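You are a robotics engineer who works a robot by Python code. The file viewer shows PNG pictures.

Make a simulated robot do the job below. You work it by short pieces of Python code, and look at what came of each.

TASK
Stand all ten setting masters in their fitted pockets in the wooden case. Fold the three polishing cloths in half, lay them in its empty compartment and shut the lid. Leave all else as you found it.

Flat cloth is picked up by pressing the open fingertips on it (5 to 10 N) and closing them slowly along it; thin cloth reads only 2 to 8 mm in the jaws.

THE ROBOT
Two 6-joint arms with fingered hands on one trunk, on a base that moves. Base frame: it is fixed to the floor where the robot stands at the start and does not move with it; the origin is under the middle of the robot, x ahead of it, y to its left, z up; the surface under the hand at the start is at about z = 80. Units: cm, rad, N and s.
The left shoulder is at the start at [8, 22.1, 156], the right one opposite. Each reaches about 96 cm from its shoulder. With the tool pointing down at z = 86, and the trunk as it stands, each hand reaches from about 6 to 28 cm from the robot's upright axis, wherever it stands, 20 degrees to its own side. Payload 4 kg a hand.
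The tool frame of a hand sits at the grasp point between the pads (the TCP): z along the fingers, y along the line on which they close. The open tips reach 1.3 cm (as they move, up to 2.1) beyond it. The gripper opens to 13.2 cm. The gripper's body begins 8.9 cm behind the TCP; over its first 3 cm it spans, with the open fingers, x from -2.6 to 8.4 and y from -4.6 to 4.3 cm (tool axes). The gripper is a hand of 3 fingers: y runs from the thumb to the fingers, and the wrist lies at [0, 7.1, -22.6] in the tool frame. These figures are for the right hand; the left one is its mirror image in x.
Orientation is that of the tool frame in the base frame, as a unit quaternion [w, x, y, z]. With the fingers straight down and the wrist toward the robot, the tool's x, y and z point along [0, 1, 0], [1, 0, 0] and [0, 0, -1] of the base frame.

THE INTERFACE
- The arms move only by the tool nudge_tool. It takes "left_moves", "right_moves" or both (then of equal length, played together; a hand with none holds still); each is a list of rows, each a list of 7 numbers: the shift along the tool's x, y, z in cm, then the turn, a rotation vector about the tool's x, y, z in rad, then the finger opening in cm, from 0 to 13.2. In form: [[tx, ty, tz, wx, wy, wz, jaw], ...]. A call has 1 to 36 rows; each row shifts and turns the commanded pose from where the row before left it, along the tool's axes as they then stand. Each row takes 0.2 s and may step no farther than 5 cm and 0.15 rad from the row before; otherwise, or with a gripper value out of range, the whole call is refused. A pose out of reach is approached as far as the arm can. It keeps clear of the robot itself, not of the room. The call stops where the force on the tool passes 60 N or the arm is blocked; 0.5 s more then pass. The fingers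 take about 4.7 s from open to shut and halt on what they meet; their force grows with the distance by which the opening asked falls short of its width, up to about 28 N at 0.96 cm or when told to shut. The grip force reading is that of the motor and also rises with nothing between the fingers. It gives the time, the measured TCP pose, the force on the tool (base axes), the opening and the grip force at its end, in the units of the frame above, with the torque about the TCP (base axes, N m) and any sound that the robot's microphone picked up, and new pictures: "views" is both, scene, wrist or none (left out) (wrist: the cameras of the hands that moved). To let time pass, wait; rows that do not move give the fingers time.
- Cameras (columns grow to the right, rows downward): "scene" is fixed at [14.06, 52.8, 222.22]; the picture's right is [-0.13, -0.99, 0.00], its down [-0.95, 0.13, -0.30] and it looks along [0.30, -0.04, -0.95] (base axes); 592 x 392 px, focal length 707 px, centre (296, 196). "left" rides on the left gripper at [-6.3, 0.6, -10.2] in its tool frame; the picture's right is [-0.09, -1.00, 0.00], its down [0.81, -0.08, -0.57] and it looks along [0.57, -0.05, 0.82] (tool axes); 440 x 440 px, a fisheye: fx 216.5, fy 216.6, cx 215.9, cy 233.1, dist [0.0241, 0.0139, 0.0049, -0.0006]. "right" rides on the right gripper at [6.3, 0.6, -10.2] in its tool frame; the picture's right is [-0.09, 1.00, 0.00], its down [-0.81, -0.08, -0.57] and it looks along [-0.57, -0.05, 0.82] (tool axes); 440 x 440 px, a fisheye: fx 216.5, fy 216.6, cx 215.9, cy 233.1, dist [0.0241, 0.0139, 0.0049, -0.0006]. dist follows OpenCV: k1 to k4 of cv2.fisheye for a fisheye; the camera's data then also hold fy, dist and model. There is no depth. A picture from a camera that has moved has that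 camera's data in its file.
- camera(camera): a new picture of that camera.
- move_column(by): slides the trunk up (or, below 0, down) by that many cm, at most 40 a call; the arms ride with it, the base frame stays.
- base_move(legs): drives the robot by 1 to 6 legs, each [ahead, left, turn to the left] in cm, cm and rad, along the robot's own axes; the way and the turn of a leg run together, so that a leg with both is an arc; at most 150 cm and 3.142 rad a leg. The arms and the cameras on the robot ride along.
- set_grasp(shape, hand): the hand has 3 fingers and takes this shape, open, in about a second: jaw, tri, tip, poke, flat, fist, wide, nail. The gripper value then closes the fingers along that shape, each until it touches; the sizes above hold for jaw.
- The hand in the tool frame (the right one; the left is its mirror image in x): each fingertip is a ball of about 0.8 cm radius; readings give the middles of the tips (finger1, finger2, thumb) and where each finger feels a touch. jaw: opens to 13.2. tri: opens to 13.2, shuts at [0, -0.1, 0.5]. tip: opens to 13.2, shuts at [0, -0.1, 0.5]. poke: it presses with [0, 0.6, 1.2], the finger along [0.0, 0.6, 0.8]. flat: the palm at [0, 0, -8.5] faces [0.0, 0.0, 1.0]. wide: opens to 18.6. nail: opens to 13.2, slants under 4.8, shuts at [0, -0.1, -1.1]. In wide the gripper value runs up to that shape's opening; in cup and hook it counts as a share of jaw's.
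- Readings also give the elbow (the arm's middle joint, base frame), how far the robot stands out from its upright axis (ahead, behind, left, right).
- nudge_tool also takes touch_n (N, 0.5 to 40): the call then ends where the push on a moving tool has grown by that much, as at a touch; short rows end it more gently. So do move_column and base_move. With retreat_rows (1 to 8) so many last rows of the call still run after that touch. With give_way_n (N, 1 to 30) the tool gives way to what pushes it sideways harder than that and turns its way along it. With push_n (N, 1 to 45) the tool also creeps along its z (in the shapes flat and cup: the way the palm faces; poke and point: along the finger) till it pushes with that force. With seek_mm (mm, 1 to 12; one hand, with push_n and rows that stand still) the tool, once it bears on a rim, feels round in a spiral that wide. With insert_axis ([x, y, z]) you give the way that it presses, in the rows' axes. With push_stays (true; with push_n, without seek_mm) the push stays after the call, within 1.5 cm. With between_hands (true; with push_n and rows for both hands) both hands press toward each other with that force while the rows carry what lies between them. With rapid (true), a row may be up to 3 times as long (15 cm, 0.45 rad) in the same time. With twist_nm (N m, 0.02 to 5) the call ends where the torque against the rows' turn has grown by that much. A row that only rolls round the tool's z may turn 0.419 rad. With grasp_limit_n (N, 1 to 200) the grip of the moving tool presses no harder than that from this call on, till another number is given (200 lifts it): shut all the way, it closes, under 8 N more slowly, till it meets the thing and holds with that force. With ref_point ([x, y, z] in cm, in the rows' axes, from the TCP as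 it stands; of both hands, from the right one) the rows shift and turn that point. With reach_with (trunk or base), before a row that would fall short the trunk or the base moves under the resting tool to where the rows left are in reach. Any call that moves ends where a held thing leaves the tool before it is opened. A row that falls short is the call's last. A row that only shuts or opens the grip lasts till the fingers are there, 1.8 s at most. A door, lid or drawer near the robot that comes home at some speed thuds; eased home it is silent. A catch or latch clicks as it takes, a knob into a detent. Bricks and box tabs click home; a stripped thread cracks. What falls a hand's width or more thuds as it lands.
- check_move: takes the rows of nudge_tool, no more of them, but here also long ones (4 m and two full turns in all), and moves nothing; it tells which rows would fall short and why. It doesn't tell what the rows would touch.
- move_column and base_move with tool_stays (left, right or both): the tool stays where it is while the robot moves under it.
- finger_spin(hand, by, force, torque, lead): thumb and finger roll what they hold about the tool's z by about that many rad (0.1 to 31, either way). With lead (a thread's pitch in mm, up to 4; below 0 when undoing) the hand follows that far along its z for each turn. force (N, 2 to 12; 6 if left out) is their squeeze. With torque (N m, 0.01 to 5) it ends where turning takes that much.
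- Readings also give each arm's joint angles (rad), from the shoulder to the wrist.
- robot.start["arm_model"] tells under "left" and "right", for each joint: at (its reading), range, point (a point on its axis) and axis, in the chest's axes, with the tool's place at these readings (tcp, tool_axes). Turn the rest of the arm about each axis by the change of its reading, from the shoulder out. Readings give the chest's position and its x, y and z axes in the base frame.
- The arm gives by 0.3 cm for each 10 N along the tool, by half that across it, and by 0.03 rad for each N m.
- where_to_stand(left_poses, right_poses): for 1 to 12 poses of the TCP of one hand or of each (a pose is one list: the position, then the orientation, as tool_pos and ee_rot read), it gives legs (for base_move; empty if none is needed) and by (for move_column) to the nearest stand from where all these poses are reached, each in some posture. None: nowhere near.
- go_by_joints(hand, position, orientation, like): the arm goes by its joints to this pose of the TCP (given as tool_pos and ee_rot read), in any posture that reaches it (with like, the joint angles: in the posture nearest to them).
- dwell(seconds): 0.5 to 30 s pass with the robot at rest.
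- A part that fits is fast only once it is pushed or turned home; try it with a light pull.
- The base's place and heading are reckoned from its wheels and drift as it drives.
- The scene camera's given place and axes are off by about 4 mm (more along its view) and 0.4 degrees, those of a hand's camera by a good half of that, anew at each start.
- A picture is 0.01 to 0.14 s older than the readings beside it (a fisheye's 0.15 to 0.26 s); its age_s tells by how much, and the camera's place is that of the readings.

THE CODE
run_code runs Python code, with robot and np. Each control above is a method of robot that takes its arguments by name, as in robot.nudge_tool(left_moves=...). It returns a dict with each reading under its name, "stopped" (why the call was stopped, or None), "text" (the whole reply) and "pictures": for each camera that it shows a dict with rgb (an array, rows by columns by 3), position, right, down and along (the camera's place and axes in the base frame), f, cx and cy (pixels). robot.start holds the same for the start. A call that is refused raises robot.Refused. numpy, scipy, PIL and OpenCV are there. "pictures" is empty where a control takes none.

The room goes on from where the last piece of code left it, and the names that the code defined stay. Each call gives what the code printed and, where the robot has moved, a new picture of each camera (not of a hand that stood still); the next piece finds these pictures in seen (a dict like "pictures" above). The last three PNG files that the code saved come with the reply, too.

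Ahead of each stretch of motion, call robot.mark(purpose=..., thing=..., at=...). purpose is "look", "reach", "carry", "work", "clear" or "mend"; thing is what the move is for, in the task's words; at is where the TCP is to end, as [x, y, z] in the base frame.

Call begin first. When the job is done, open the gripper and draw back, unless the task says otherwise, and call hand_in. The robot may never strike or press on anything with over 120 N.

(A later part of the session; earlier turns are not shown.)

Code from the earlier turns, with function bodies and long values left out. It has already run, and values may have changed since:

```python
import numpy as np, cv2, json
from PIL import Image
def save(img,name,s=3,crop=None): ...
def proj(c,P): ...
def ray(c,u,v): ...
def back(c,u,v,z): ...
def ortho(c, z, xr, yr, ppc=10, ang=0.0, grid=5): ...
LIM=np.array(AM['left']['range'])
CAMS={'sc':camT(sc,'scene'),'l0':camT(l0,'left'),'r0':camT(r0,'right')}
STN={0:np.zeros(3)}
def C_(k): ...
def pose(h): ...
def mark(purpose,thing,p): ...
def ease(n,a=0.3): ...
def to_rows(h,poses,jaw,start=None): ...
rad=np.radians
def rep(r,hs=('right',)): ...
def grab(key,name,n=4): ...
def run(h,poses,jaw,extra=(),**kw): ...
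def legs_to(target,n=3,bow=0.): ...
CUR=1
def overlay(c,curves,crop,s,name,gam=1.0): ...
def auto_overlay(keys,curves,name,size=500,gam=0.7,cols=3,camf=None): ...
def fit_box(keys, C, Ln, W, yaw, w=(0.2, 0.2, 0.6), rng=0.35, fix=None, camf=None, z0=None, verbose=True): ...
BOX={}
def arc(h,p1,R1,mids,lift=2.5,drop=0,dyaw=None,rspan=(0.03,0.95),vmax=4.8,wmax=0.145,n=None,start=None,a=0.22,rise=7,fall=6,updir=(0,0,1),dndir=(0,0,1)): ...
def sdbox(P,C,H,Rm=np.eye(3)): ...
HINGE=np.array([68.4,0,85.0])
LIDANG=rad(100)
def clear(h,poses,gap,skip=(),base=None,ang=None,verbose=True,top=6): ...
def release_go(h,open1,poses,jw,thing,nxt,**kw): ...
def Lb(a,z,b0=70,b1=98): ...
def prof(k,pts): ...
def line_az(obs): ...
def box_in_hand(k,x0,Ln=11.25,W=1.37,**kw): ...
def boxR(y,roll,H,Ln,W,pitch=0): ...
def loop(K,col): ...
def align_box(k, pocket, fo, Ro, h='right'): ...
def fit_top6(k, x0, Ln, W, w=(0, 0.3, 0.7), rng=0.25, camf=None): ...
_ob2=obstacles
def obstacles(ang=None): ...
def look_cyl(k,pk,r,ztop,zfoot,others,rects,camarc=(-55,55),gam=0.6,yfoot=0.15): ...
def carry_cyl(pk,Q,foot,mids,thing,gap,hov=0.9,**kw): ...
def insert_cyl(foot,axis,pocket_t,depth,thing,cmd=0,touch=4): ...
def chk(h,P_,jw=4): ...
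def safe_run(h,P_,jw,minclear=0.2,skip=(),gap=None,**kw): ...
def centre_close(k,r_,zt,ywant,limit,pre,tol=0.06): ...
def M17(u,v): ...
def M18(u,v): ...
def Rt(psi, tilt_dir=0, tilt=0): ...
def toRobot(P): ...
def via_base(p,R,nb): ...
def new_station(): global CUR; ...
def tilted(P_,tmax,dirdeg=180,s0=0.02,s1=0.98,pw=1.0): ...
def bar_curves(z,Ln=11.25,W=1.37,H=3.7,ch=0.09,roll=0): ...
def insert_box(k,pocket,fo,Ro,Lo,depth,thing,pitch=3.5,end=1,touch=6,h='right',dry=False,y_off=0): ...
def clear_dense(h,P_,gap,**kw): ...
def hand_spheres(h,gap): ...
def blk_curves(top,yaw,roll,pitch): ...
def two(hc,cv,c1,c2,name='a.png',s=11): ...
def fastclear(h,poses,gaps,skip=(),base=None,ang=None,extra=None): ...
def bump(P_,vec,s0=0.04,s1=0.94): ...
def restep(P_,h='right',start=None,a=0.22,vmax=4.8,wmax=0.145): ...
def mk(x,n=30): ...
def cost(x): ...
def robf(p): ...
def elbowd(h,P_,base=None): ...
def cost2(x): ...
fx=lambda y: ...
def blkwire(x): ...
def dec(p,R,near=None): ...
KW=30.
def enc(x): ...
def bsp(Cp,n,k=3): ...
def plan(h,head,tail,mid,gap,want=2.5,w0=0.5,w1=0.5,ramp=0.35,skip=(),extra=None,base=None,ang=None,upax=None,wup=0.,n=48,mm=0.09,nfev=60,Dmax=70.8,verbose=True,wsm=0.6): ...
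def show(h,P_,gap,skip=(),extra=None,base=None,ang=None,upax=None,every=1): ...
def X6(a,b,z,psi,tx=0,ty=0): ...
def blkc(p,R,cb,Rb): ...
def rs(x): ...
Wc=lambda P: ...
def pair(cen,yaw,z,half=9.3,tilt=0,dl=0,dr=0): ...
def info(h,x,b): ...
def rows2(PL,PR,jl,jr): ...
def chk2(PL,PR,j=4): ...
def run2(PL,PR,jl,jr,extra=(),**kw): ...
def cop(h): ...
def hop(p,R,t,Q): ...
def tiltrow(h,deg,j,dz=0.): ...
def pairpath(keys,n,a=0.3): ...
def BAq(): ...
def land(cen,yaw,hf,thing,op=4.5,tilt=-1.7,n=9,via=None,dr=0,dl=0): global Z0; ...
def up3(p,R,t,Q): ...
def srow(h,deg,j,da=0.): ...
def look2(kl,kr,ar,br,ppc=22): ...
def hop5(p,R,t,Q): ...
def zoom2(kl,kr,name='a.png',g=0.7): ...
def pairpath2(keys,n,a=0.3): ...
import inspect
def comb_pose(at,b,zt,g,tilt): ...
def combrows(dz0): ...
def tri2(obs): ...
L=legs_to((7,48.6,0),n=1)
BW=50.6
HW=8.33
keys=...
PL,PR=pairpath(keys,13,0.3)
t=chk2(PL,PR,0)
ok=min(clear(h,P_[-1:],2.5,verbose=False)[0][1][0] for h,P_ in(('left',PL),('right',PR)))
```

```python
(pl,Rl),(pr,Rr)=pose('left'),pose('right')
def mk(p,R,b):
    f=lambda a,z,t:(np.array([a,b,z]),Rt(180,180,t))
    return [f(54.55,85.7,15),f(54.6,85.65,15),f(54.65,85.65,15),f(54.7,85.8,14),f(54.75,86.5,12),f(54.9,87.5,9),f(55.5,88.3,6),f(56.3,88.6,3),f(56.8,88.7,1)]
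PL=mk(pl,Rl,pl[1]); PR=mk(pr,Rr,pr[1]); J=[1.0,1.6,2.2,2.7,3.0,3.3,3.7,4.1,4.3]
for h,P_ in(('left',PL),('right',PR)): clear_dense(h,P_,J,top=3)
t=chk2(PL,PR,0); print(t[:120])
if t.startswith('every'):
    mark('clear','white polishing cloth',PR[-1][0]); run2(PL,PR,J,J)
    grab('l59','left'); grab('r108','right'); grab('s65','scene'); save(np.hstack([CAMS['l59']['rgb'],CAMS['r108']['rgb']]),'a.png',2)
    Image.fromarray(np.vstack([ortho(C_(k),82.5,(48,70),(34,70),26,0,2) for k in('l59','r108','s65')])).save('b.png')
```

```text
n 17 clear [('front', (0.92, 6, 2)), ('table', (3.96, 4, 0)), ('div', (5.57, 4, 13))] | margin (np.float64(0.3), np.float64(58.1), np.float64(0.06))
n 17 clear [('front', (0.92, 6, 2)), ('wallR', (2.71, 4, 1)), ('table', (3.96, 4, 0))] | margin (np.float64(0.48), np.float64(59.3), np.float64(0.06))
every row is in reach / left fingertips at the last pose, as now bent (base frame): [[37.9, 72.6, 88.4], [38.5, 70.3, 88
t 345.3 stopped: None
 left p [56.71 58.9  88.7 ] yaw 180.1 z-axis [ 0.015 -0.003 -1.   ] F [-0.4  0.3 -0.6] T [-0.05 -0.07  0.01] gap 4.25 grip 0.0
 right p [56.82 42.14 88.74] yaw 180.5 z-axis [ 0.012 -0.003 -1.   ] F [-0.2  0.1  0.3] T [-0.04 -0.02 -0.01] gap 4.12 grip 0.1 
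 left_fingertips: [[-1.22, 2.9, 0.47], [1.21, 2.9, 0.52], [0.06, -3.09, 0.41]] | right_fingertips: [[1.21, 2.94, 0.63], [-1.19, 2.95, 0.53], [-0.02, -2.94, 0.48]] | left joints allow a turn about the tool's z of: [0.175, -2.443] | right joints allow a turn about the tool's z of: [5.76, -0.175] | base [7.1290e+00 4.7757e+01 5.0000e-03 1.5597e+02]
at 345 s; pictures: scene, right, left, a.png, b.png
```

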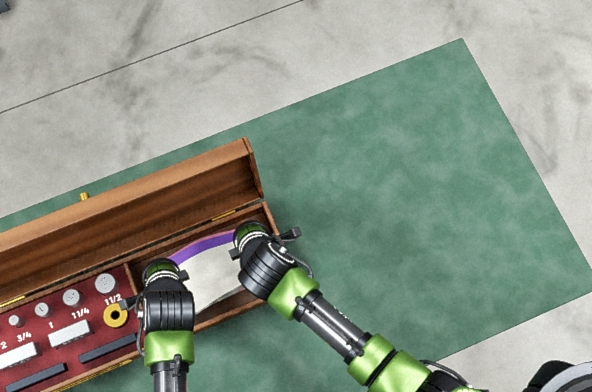

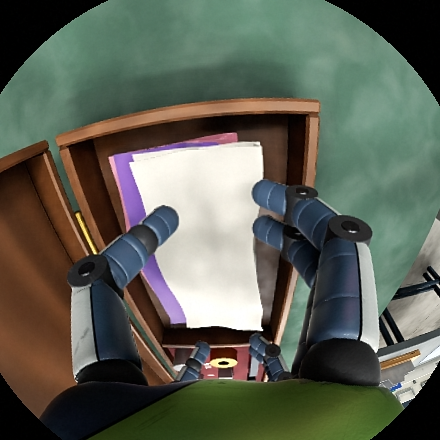

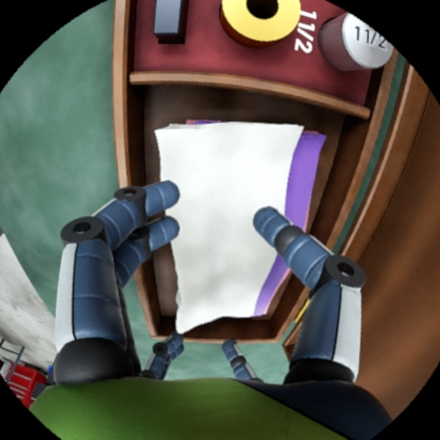

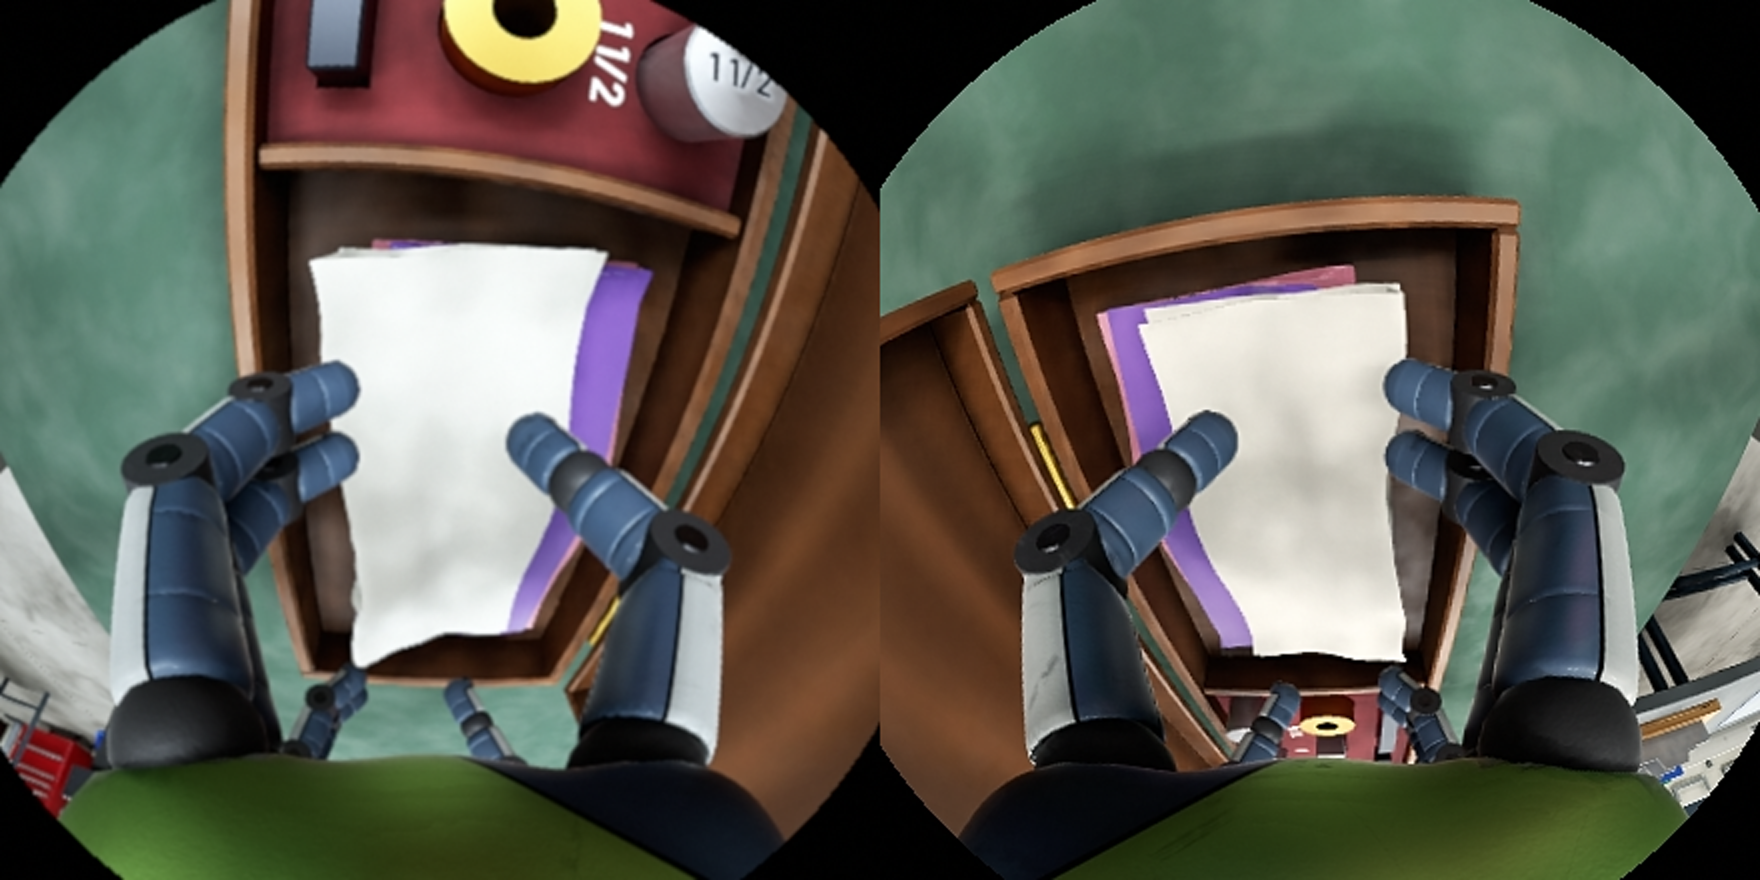

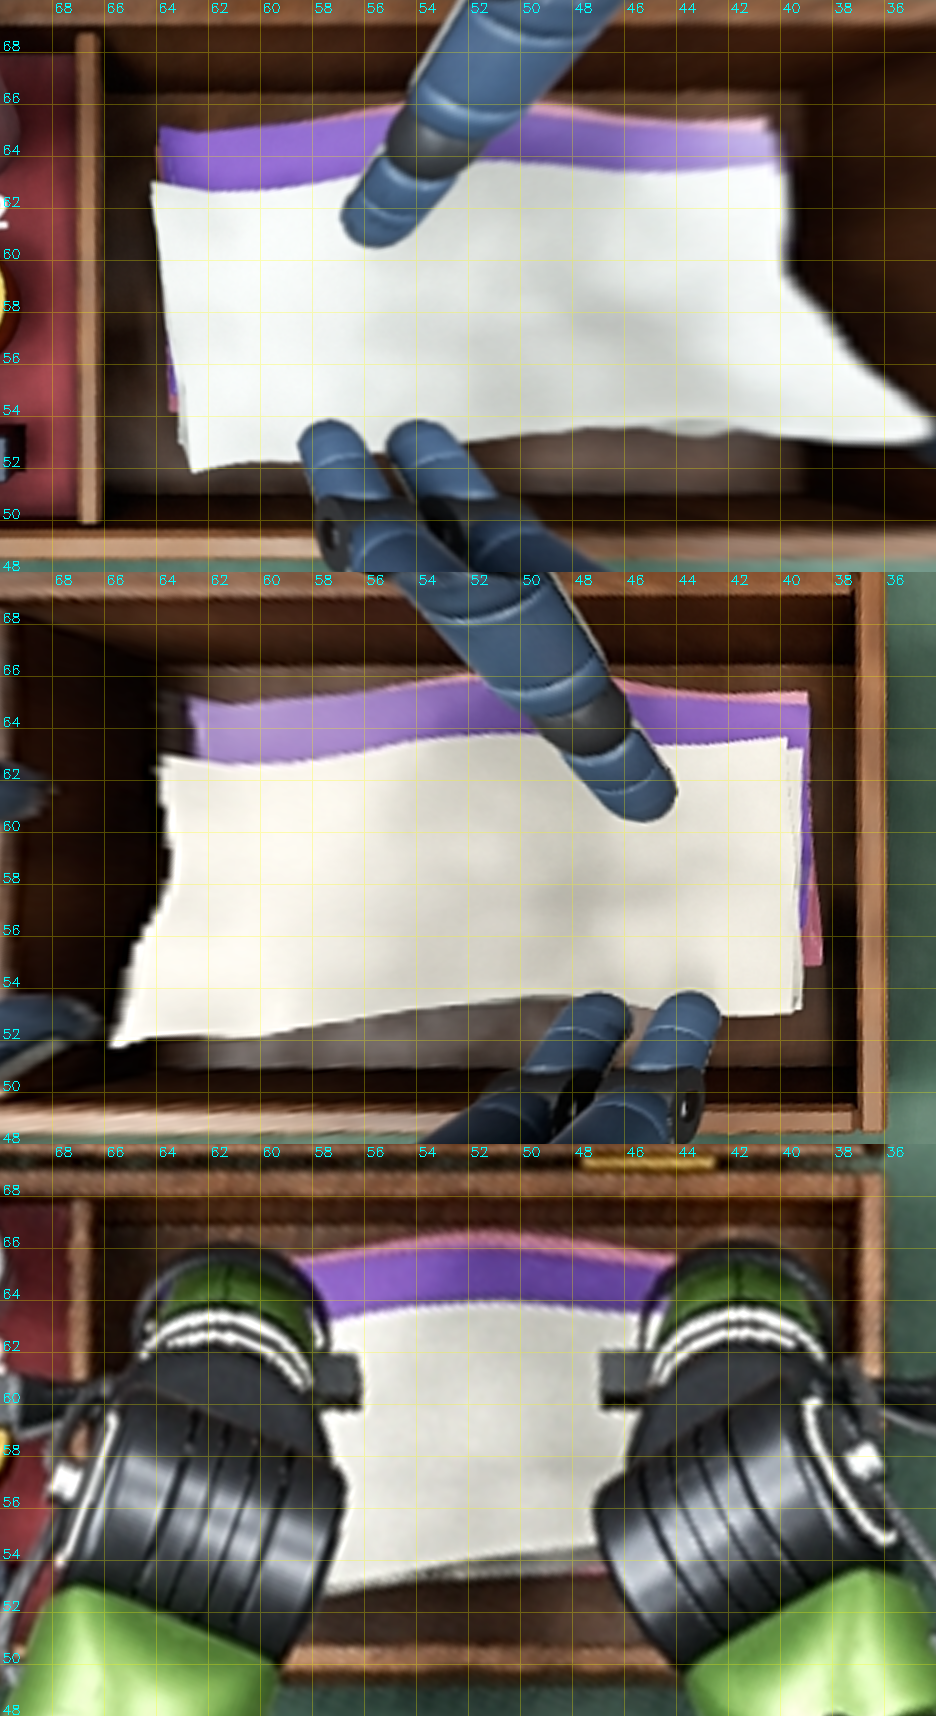

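```python
print(BOX['knob']); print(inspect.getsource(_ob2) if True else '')
grab('s66','scene',16); c=C_('s66')
A=overlay(c,[],np.array([66,182,106,212]),24,None,0.9)
Image.fromarray(A).save('a.png')
K=np.array([75.7,66.9,101.]); vis=[]
for k in CAMS:
    if k[0]=='s': continue
    try:
        cc=C_(k); uv=proj(cc,K)[0]; P=np.array(cc['position']); d=K-P; d/=np.linalg.norm(d)
        if d@np.array(cc['along'])>0.1 and 5<uv[0]<435 and 5<uv[1]<375 and np.hypot(uv[0]-216,uv[1]-233)<255: vis.append((k,P.round(0).tolist(),uv.round(0).tolist()))
    except Exception as e: pass
print([v for v in vis if v[1][2]>103 or v[1][0]>70])
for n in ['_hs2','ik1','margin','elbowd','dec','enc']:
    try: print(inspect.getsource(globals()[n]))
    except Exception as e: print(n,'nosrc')
```

```text
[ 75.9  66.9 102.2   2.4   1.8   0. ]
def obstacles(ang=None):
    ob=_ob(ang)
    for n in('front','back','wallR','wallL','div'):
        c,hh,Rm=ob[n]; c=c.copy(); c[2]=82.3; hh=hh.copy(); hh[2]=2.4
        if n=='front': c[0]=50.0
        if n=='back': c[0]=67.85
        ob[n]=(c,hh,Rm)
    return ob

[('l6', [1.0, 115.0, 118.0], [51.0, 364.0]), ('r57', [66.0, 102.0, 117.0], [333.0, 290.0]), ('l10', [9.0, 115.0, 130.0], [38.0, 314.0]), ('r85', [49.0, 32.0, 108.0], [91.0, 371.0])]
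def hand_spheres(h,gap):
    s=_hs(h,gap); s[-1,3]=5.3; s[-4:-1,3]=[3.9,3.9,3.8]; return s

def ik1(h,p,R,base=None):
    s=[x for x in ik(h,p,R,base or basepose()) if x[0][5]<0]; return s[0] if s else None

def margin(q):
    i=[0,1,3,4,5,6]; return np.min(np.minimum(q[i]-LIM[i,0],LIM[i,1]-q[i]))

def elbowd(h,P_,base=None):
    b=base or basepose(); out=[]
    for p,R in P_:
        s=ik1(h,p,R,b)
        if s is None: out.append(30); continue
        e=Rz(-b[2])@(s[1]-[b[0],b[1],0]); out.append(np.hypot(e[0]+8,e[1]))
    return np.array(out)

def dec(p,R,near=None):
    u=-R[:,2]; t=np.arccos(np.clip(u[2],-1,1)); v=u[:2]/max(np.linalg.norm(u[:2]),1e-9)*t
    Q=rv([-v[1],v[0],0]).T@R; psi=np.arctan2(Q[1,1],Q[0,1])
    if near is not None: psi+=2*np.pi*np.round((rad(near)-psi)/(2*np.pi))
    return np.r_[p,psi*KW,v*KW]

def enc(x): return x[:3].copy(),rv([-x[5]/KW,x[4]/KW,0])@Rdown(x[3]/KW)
at 345 s; pictures: a.png
```

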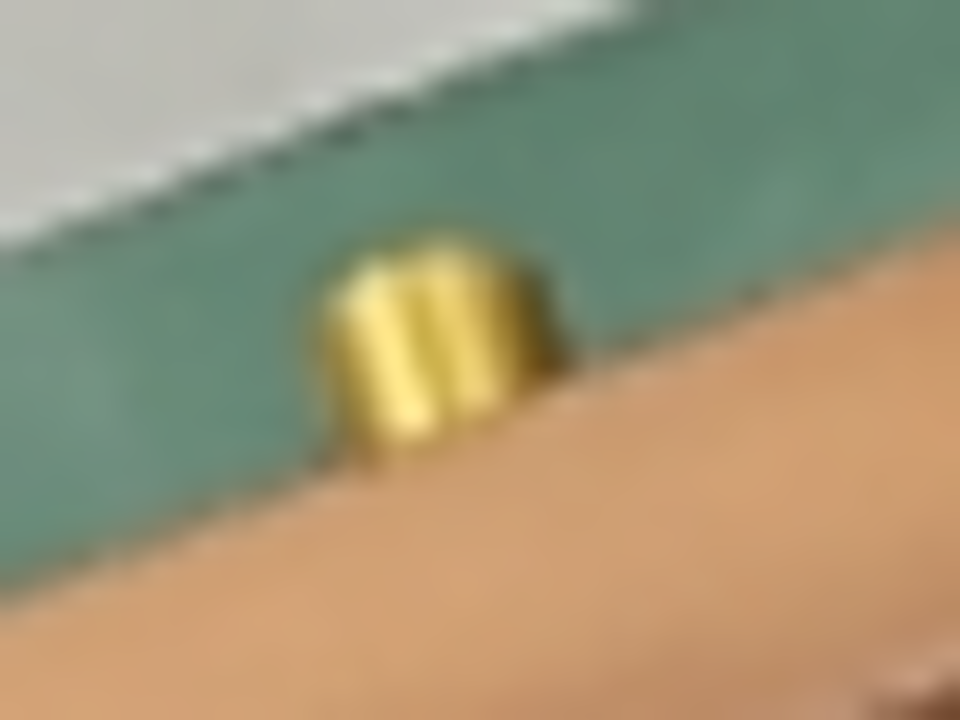

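```python
def lidpt(r,t,b,ang=100):
    th=rad(ang); u=np.array([-np.cos(th),0,np.sin(th)]); n=np.array([np.sin(th),0,np.cos(th)]); return np.array([68.5,b,85.0])+r*u+t*n
def knobcurves(r,ln,rr,b=66.9,ang=100,t0=3.4):
    f=np.linspace(0,2*np.pi,40); return [(np.array([lidpt(r+rr*np.cos(x),t0+t,b+rr*np.sin(x),ang) for x in f]),(255,0,0)) for t in(0,ln)]
edge=[(np.array([lidpt(19.1,t,b) for b in np.linspace(36.3,97.3,40)]),(0,255,255)) for t in(0,3.4)]
print(lidpt(19.1,0,0),lidpt(19.1,3.4,0),lidpt(17,3.4,0))
c=C_('r57'); cr=np.array([313,272,353,308])
A=overlay(c,[],cr,20,None,0.9); B=overlay(c,knobcurves(17,2.4,0.9)+edge,cr,20,None,0.9)
c=C_('s66'); cr=np.array([66,180,106,216]); D=overlay(c,knobcurves(17,2.4,0.9)+edge,cr,20,None,0.9)
Image.fromarray(np.hstack([A,B,D])).save('a.png'); save(CAMS['r57']['rgb'],'b.png',2)
```

```text
[ 71.81668019   0.         103.80982808] [ 75.16502655   0.         103.21942428] [ 74.80036538   0.         101.151328  ]
at 345 s; pictures: b.png
```

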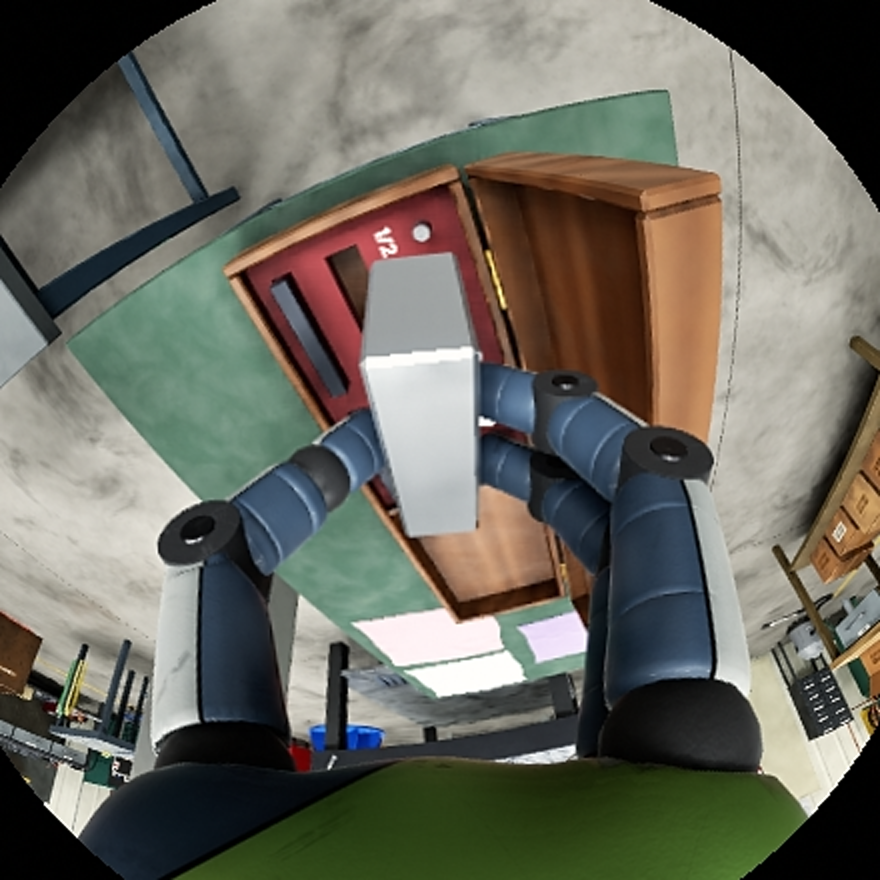

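```python
def kpose(ang,lean,psi=270,r=17,t=4.9,b=66.9):
    """lean>0: wrist away from the robot"""
    R=Rt(psi,0,lean); return lidpt(r,t,b,ang)-R@[0,0,0.45],R
for ba,bb,cz in((7.1,47.8,156),(7.1,47.8,146),(7.1,47.8,140),(7.1,47.8,134),(11,47.8,146),(11,47.8,140)):
    nb=(ba,bb,0,cz); print(nb)
    for ang,lean in((100,10),(100,15),(100,20),(100,25),(50,-10),(0,-20),(0,-40)):
        print('   ',ang,lean,info('left',kpose(ang,lean),nb))
print(LIM.round(2))
```

```text
(7.1, 47.8, 0, 156)
    100 10 NOIK
    100 15 NOIK
    100 20 NOIK
    100 25 NOIK
    50 -10 [-0.2  0.1  1.7 -0.7 -1.8 -1.4] m 0.24 D 54.0 e 32
    0 -20 [-0.3 -0.2  1.7 -0.8 -1.5 -1. ] m 0.54 D 53.8 e 27
    0 -40 [-0.4 -0.3  1.7 -1.  -1.3 -0.6] m 0.75 D 54.0 e 27
(7.1, 47.8, 0, 146)
    100 10 [-0.2  0.9  0.7 -0.7 -1.8 -1.6] m 0.16 D 69.6 e 50
    100 15 [-0.1  1.   0.5 -0.7 -1.8 -1.6] m 0.21 D 71.6 e 53
    100 20 NOIK
    100 25 NOIK
    50 -10 [-0.2  0.2  1.9 -0.8 -2.  -1.6] m 0.04 D 48.7 e 34
    0 -20 [-0.3 -0.2  2.  -0.8 -1.7 -1.2] m 0.33 D 45.8 e 26
    0 -40 [-0.4 -0.4  2.  -0.9 -1.4 -0.8] m 0.57 D 45.2 e 27
(7.1, 47.8, 0, 140)
    100 10 [-0.2  0.9  0.9 -0.7 -2.  -1.7] m 0.04 D 67.9 e 50
    100 15 [-0.1  1.   0.7 -0.7 -2.  -1.7] m 0.05 D 69.9 e 52
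    100 20 [-0.1  1.1  0.4 -0.7 -1.9 -1.6] m 0.12 D 71.9 e 54
    100 25 NOIK
    50 -10 [-0.2  0.3  2.  -0.9 -2.1 -1.8] m -0.08 D 46.3 e 35
    0 -20 [-0.3 -0.2  2.1 -0.8 -1.8 -1.4] m 0.20 D 41.5 e 27
    0 -40 [-0.4 -0.4  2.2 -0.9 -1.5 -1. ] m 0.39 D 40.2 e 27
(7.1, 47.8, 0, 134)
    100 10 [-0.2  0.9  1.  -0.8 -2.1 -1.8] m -0.06 D 66.7 e 51
    100 15 [-0.1  1.   0.8 -0.8 -2.1 -1.8] m -0.06 D 68.7 e 52
    100 20 [-0.1  1.1  0.6 -0.7 -2.  -1.8] m -0.04 D 70.6 e 54
    100 25 NOIK
    50 -10 [-0.2  0.4  2.  -0.9 -2.2 -1.9] m -0.18 D 44.5 e 38
    0 -20 [-0.3 -0.1  2.3 -0.8 -1.9 -1.5] m 0.07 D 37.6 e 27
    0 -40 [-0.4 -0.3  2.3 -0.9 -1.6 -1.1] m 0.24 D 35.6 e 27
(11, 47.8, 0, 146)
    100 10 [-0.2  0.7  1.  -0.7 -2.  -1.7] m 0.05 D 66.0 e 47
    100 15 [-0.2  0.8  0.9 -0.7 -2.  -1.7] m 0.04 D 67.9 e 49
    100 20 [-0.2  0.9  0.7 -0.7 -2.  -1.7] m 0.05 D 69.9 e 50
    100 25 [-0.1  1.1  0.4 -0.7 -1.9 -1.6] m 0.13 D 71.9 e 53
    50 -10 [-0.3  0.1  2.  -0.8 -2.  -1.6] m 0.00 D 45.3 e 31
    0 -20 [-0.4 -0.3  2.1 -0.8 -1.7 -1.2] m 0.31 D 43.5 e 27
    0 -40 [-0.5 -0.5  2.1 -0.9 -1.5 -0.7] m 0.51 D 43.5 e 29
(11, 47.8, 0, 140)
    100 10 [-0.2  0.8  1.2 -0.8 -2.1 -1.8] m -0.06 D 64.2 e 48
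    100 15 [-0.2  0.8  1.  -0.8 -2.1 -1.8] m -0.07 D 66.1 e 49
    100 20 [-0.2  0.9  0.9 -0.8 -2.1 -1.8] m -0.08 D 68.1 e 50
    100 25 [-0.1  1.   0.7 -0.7 -2.1 -1.8] m -0.06 D 70.1 e 52
    50 -10 [-0.3  0.2  2.1 -0.9 -2.1 -1.8] m -0.11 D 42.7 e 33
    0 -20 [-0.4 -0.3  2.2 -0.8 -1.8 -1.3] m 0.18 D 38.9 e 27
    0 -40 [-0.5 -0.5  2.2 -0.9 -1.6 -0.9] m 0.33 D 38.3 e 29
[[-1.87  1.87]
 [-1.15  2.16]
 [ 0.    0.  ]
 [ 0.03  2.57]
 [-2.86  2.86]
 [-2.01  2.01]
 [-3.    3.  ]]
at 345 s; pictures: none, as the robot has not moved
```

```python
for ba,cz in((12,156),(14,156),(16,156)):
    nb=(ba,47.8,0,cz); print(nb)
    for ang,lean in((100,15),(100,20),(100,25),(75,0),(50,-15),(0,-30)):
        print('   ',ang,lean,info('left',kpose(ang,lean),nb),'|',info('left',kpose(ang,lean,psi=90),nb))
mark('reach','knob of the lid',[76.3,66.9,101.4])
rep(robot.set_grasp(shape='tip',hand='left'),('left',))
grab('l60','left'); save(CAMS['l60']['rgb'],'a.png',2)
```

```text
(12, 47.8, 0, 156)
    100 15 [-0.2  0.8  0.6 -0.7 -1.7 -1.5] m 0.29 D 71.0 e 49 | [ 0.1  0.8  0.6  0.7 -1.7  1.6] m 0.31 D 70.4 e 51
    100 20 NOIK | NOIK
    100 25 NOIK | NOIK
    75 0 [-0.2  0.3  1.5 -0.7 -1.9 -1.6] m 0.14 D 58.3 e 37 | [ 0.1  0.3  1.5  0.7 -1.8  1.7] m 0.20 D 57.6 e 39
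    50 -15 [-0.3 -0.   1.9 -0.8 -1.7 -1.4] m 0.26 D 49.1 e 28 | [ 0.1 -0.1  1.9  0.7 -1.6  1.5] m 0.37 D 48.2 e 28
    0 -30 [-0.5 -0.4  1.8 -0.9 -1.4 -0.7] m 0.61 D 51.3 e 28 | [ 0.2 -0.4  1.8  0.9 -1.2  0.9] m 0.71 D 50.5 e 20
(14, 47.8, 0, 156)
    100 15 [-0.2  0.7  0.8 -0.7 -1.8 -1.5] m 0.20 D 69.3 e 46 | [ 0.1  0.7  0.8  0.7 -1.8  1.6] m 0.24 D 68.7 e 49
    100 20 [-0.2  0.8  0.5 -0.6 -1.8 -1.5] m 0.24 D 71.2 e 49 | [ 0.1  0.8  0.6  0.7 -1.7  1.6] m 0.26 D 70.7 e 51
    100 25 NOIK | NOIK
    75 0 [-0.2  0.3  1.5 -0.7 -1.9 -1.6] m 0.11 D 56.6 e 35 | [ 0.1  0.2  1.6  0.7 -1.8  1.7] m 0.19 D 55.9 e 37
    50 -15 [-0.3 -0.1  1.9 -0.8 -1.8 -1.4] m 0.25 D 47.7 e 28 | [ 0.1 -0.1  1.9  0.7 -1.6  1.5] m 0.36 D 46.8 e 27
    0 -30 [-0.5 -0.4  1.8 -0.9 -1.4 -0.7] m 0.59 D 50.5 e 29 | [ 0.2 -0.5  1.8  0.9 -1.2  0.9] m 0.66 D 49.7 e 19
(16, 47.8, 0, 156)
    100 15 [-0.2  0.6  0.9 -0.7 -1.9 -1.6] m 0.15 D 67.6 e 44 | [ 0.1  0.6  1.   0.7 -1.8  1.7] m 0.20 D 66.9 e 47
    100 20 [-0.2  0.7  0.7 -0.7 -1.9 -1.6] m 0.15 D 69.5 e 46 | [ 0.1  0.7  0.8  0.7 -1.8  1.7] m 0.19 D 68.9 e 49
    100 25 [-0.2  0.8  0.5 -0.6 -1.8 -1.6] m 0.20 D 71.5 e 49 | [ 0.1  0.8  0.6  0.7 -1.8  1.7] m 0.22 D 70.9 e 51
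    75 0 [-0.2  0.2  1.6 -0.7 -1.9 -1.6] m 0.09 D 55.0 e 34 | [ 0.1  0.2  1.7  0.7 -1.8  1.7] m 0.17 D 54.2 e 36
    50 -15 [-0.3 -0.1  2.  -0.8 -1.8 -1.3] m 0.24 D 46.3 e 27 | [ 0.1 -0.2  2.   0.7 -1.6  1.5] m 0.36 D 45.4 e 26
    0 -30 [-0.6 -0.5  1.8 -0.9 -1.4 -0.7] m 0.56 D 49.9 e 30 | [ 0.3 -0.5  1.9  0.9 -1.2  0.8] m 0.62 D 49.0 e 18
t 346.2 stopped: None
 left p [56.73 58.88 88.72] yaw 180.1 z-axis [ 0.018 -0.004 -1.   ] F [-0.2  0.6 -1.1] T [-0.1  -0.05  0.  ] gap 13.15 grip 0.1 
 left_fingertips: [[-1.14, 7.35, 0.6], [1.27, 7.3, 0.6], [0.01, -7.37, 0.43]] | base [7.1190e+00 4.7760e+01 5.0000e-03 1.5597e+02]
at 346 s; pictures: scene, left, a.png
```

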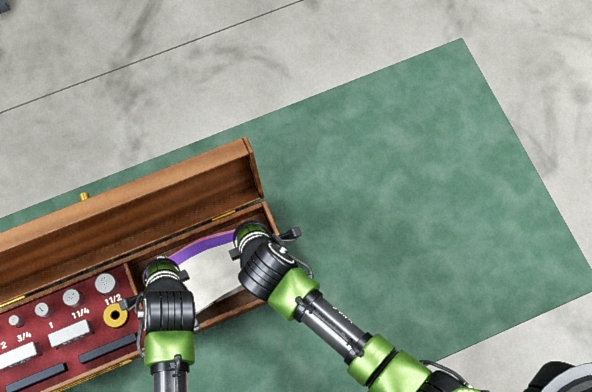

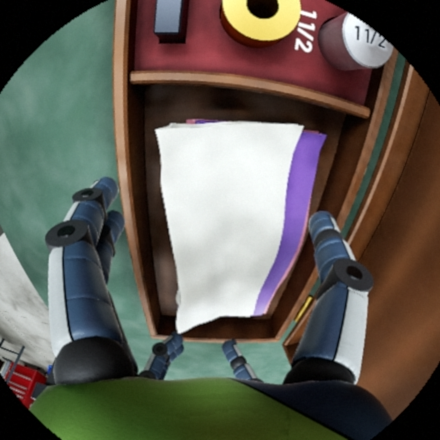

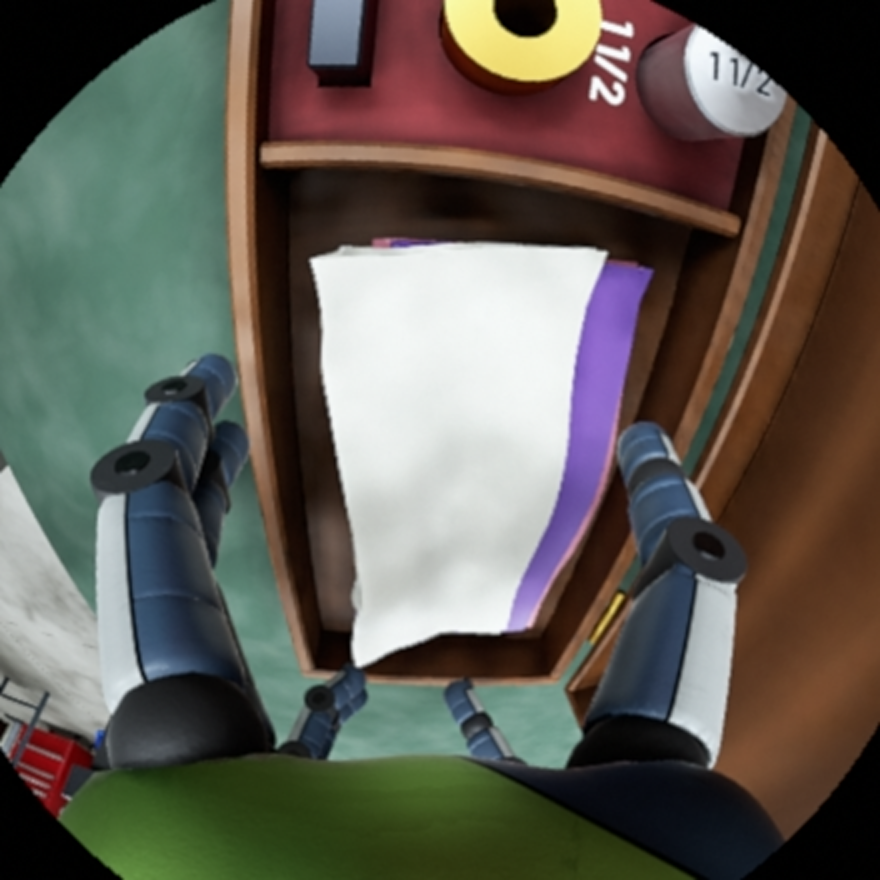

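```python
def spl(h,keys,n,a=0.3,near=180):
    X=[dec(*pose(h),near)]
    for p,R in keys: X.append(dec(p,R,np.degrees(X[-1][3]/KW)))
    B=bsp(np.array(X),200); s=np.r_[0,np.cumsum(np.linalg.norm(np.diff(B,axis=0),axis=1))]; t=ease(n,a)*s[-1]
    return [enc(np.array([np.interp(x,s,B[:,j]) for j in range(6)])) for x in t]
PL=spl('left',[(np.array([57,59.5,94.]),Rt(192)),(np.array([58,62,100.]),Rt(215)),(np.array([60.5,64.5,105.5]),Rt(238,0,2))],11,0.25)
J=np.maximum(13.2-0.56*np.arange(1,12),4); clear_dense('left',PL,J+1,top=3); print(chk('left',PL,J), np.abs(np.array(to_rows('left',PL,J))[:,3:6]).max())
mark('reach','knob of the lid',PL[-1][0]); run('left',PL,J)
grab('l61','left'); save(CAMS['l61']['rgb'],'a.png',2)
```

```text
n 21 clear [('front', (3.38, 0, 12)), ('lidback', (4.41, 0, 24)), ('back', (4.5, 0, 24))] | margin (np.float64(0.32), np.float64(56.9), np.float64(0.05))
every row is in reach 0.11922759929358942
t 349.0 stopped: None
 left p [ 60.57  64.48 105.53] yaw 237.8 z-axis [-0.038  0.004 -0.999] F [ 0.1  1.1 -0.9] T [-0.16 -0.03  0.01] gap 6.88 grip 0.0 
 left_fingertips: [[-1.2, 4.03, 0.43], [1.26, 4.34, 0.53], [0.05, -4.41, 0.4]] | left joints allow a turn about the tool's z of: [0.873, -0.524] | base [7.1190e+00 4.7760e+01 5.0000e-03 1.5597e+02]
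at 349 s; pictures: scene, left, a.png
```

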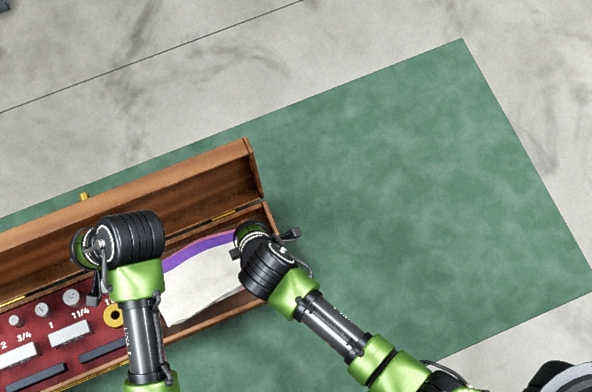

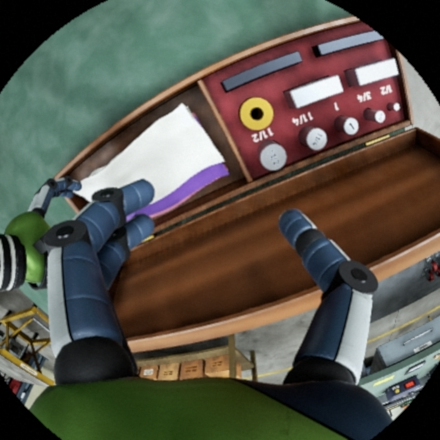

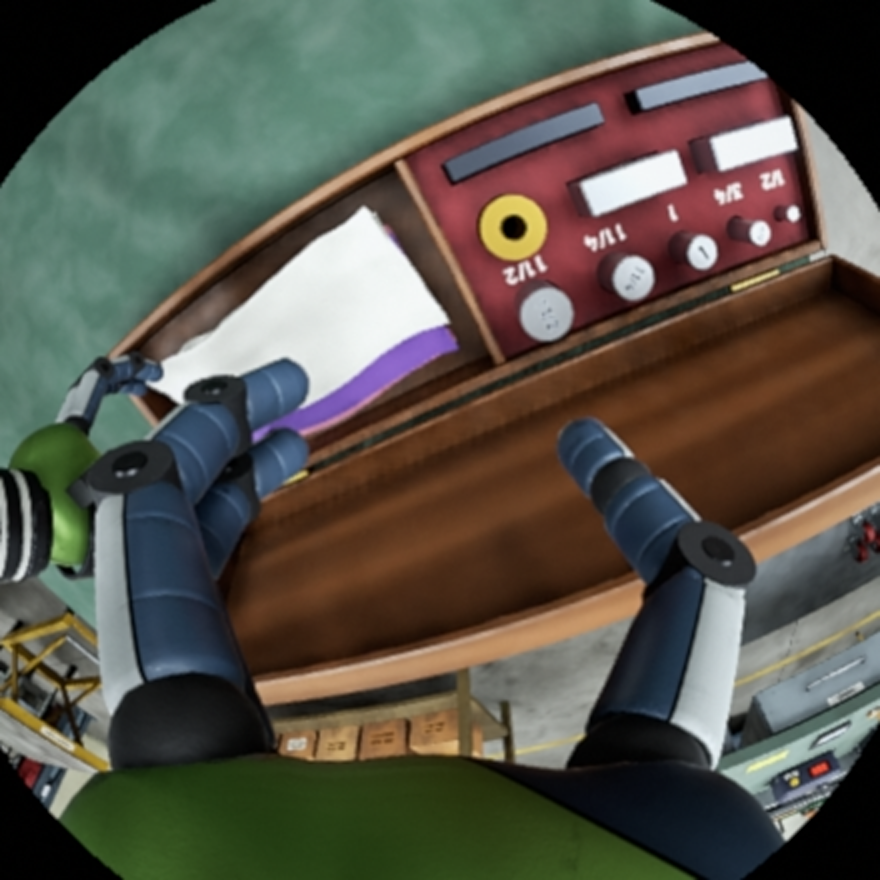

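```python
grab('r109','right')
def lidedges(ang=100):
    E=[(np.array([lidpt(r,t,b,ang) for b in np.linspace(36.3,97.3,60)]),col) for r,t,col in((19.1,0,(0,255,255)),(19.1,3.4,(255,0,0)),(18.1,0,(0,255,0)),(0.1,0,(255,255,0)))]
    return E
wall=[(np.array([[a,b,84.75] for b in np.linspace(36.4,97.3,60)]),(255,0,255)) for a in(49.5,50.5,67.4,68.35)]
A=overlay(C_('l61'),lidedges()+wall,np.array([40,0,440,380]),4,'a.png',0.9)
B=overlay(C_('s66'),lidedges()+wall,np.array([120,120,320,330]),6,'b.png',0.9)
print(HINGE,np.degrees(LIDANG))
```

```text
[68.4  0.  85. ] 100.0
at 349 s; pictures: a.png, b.png
```

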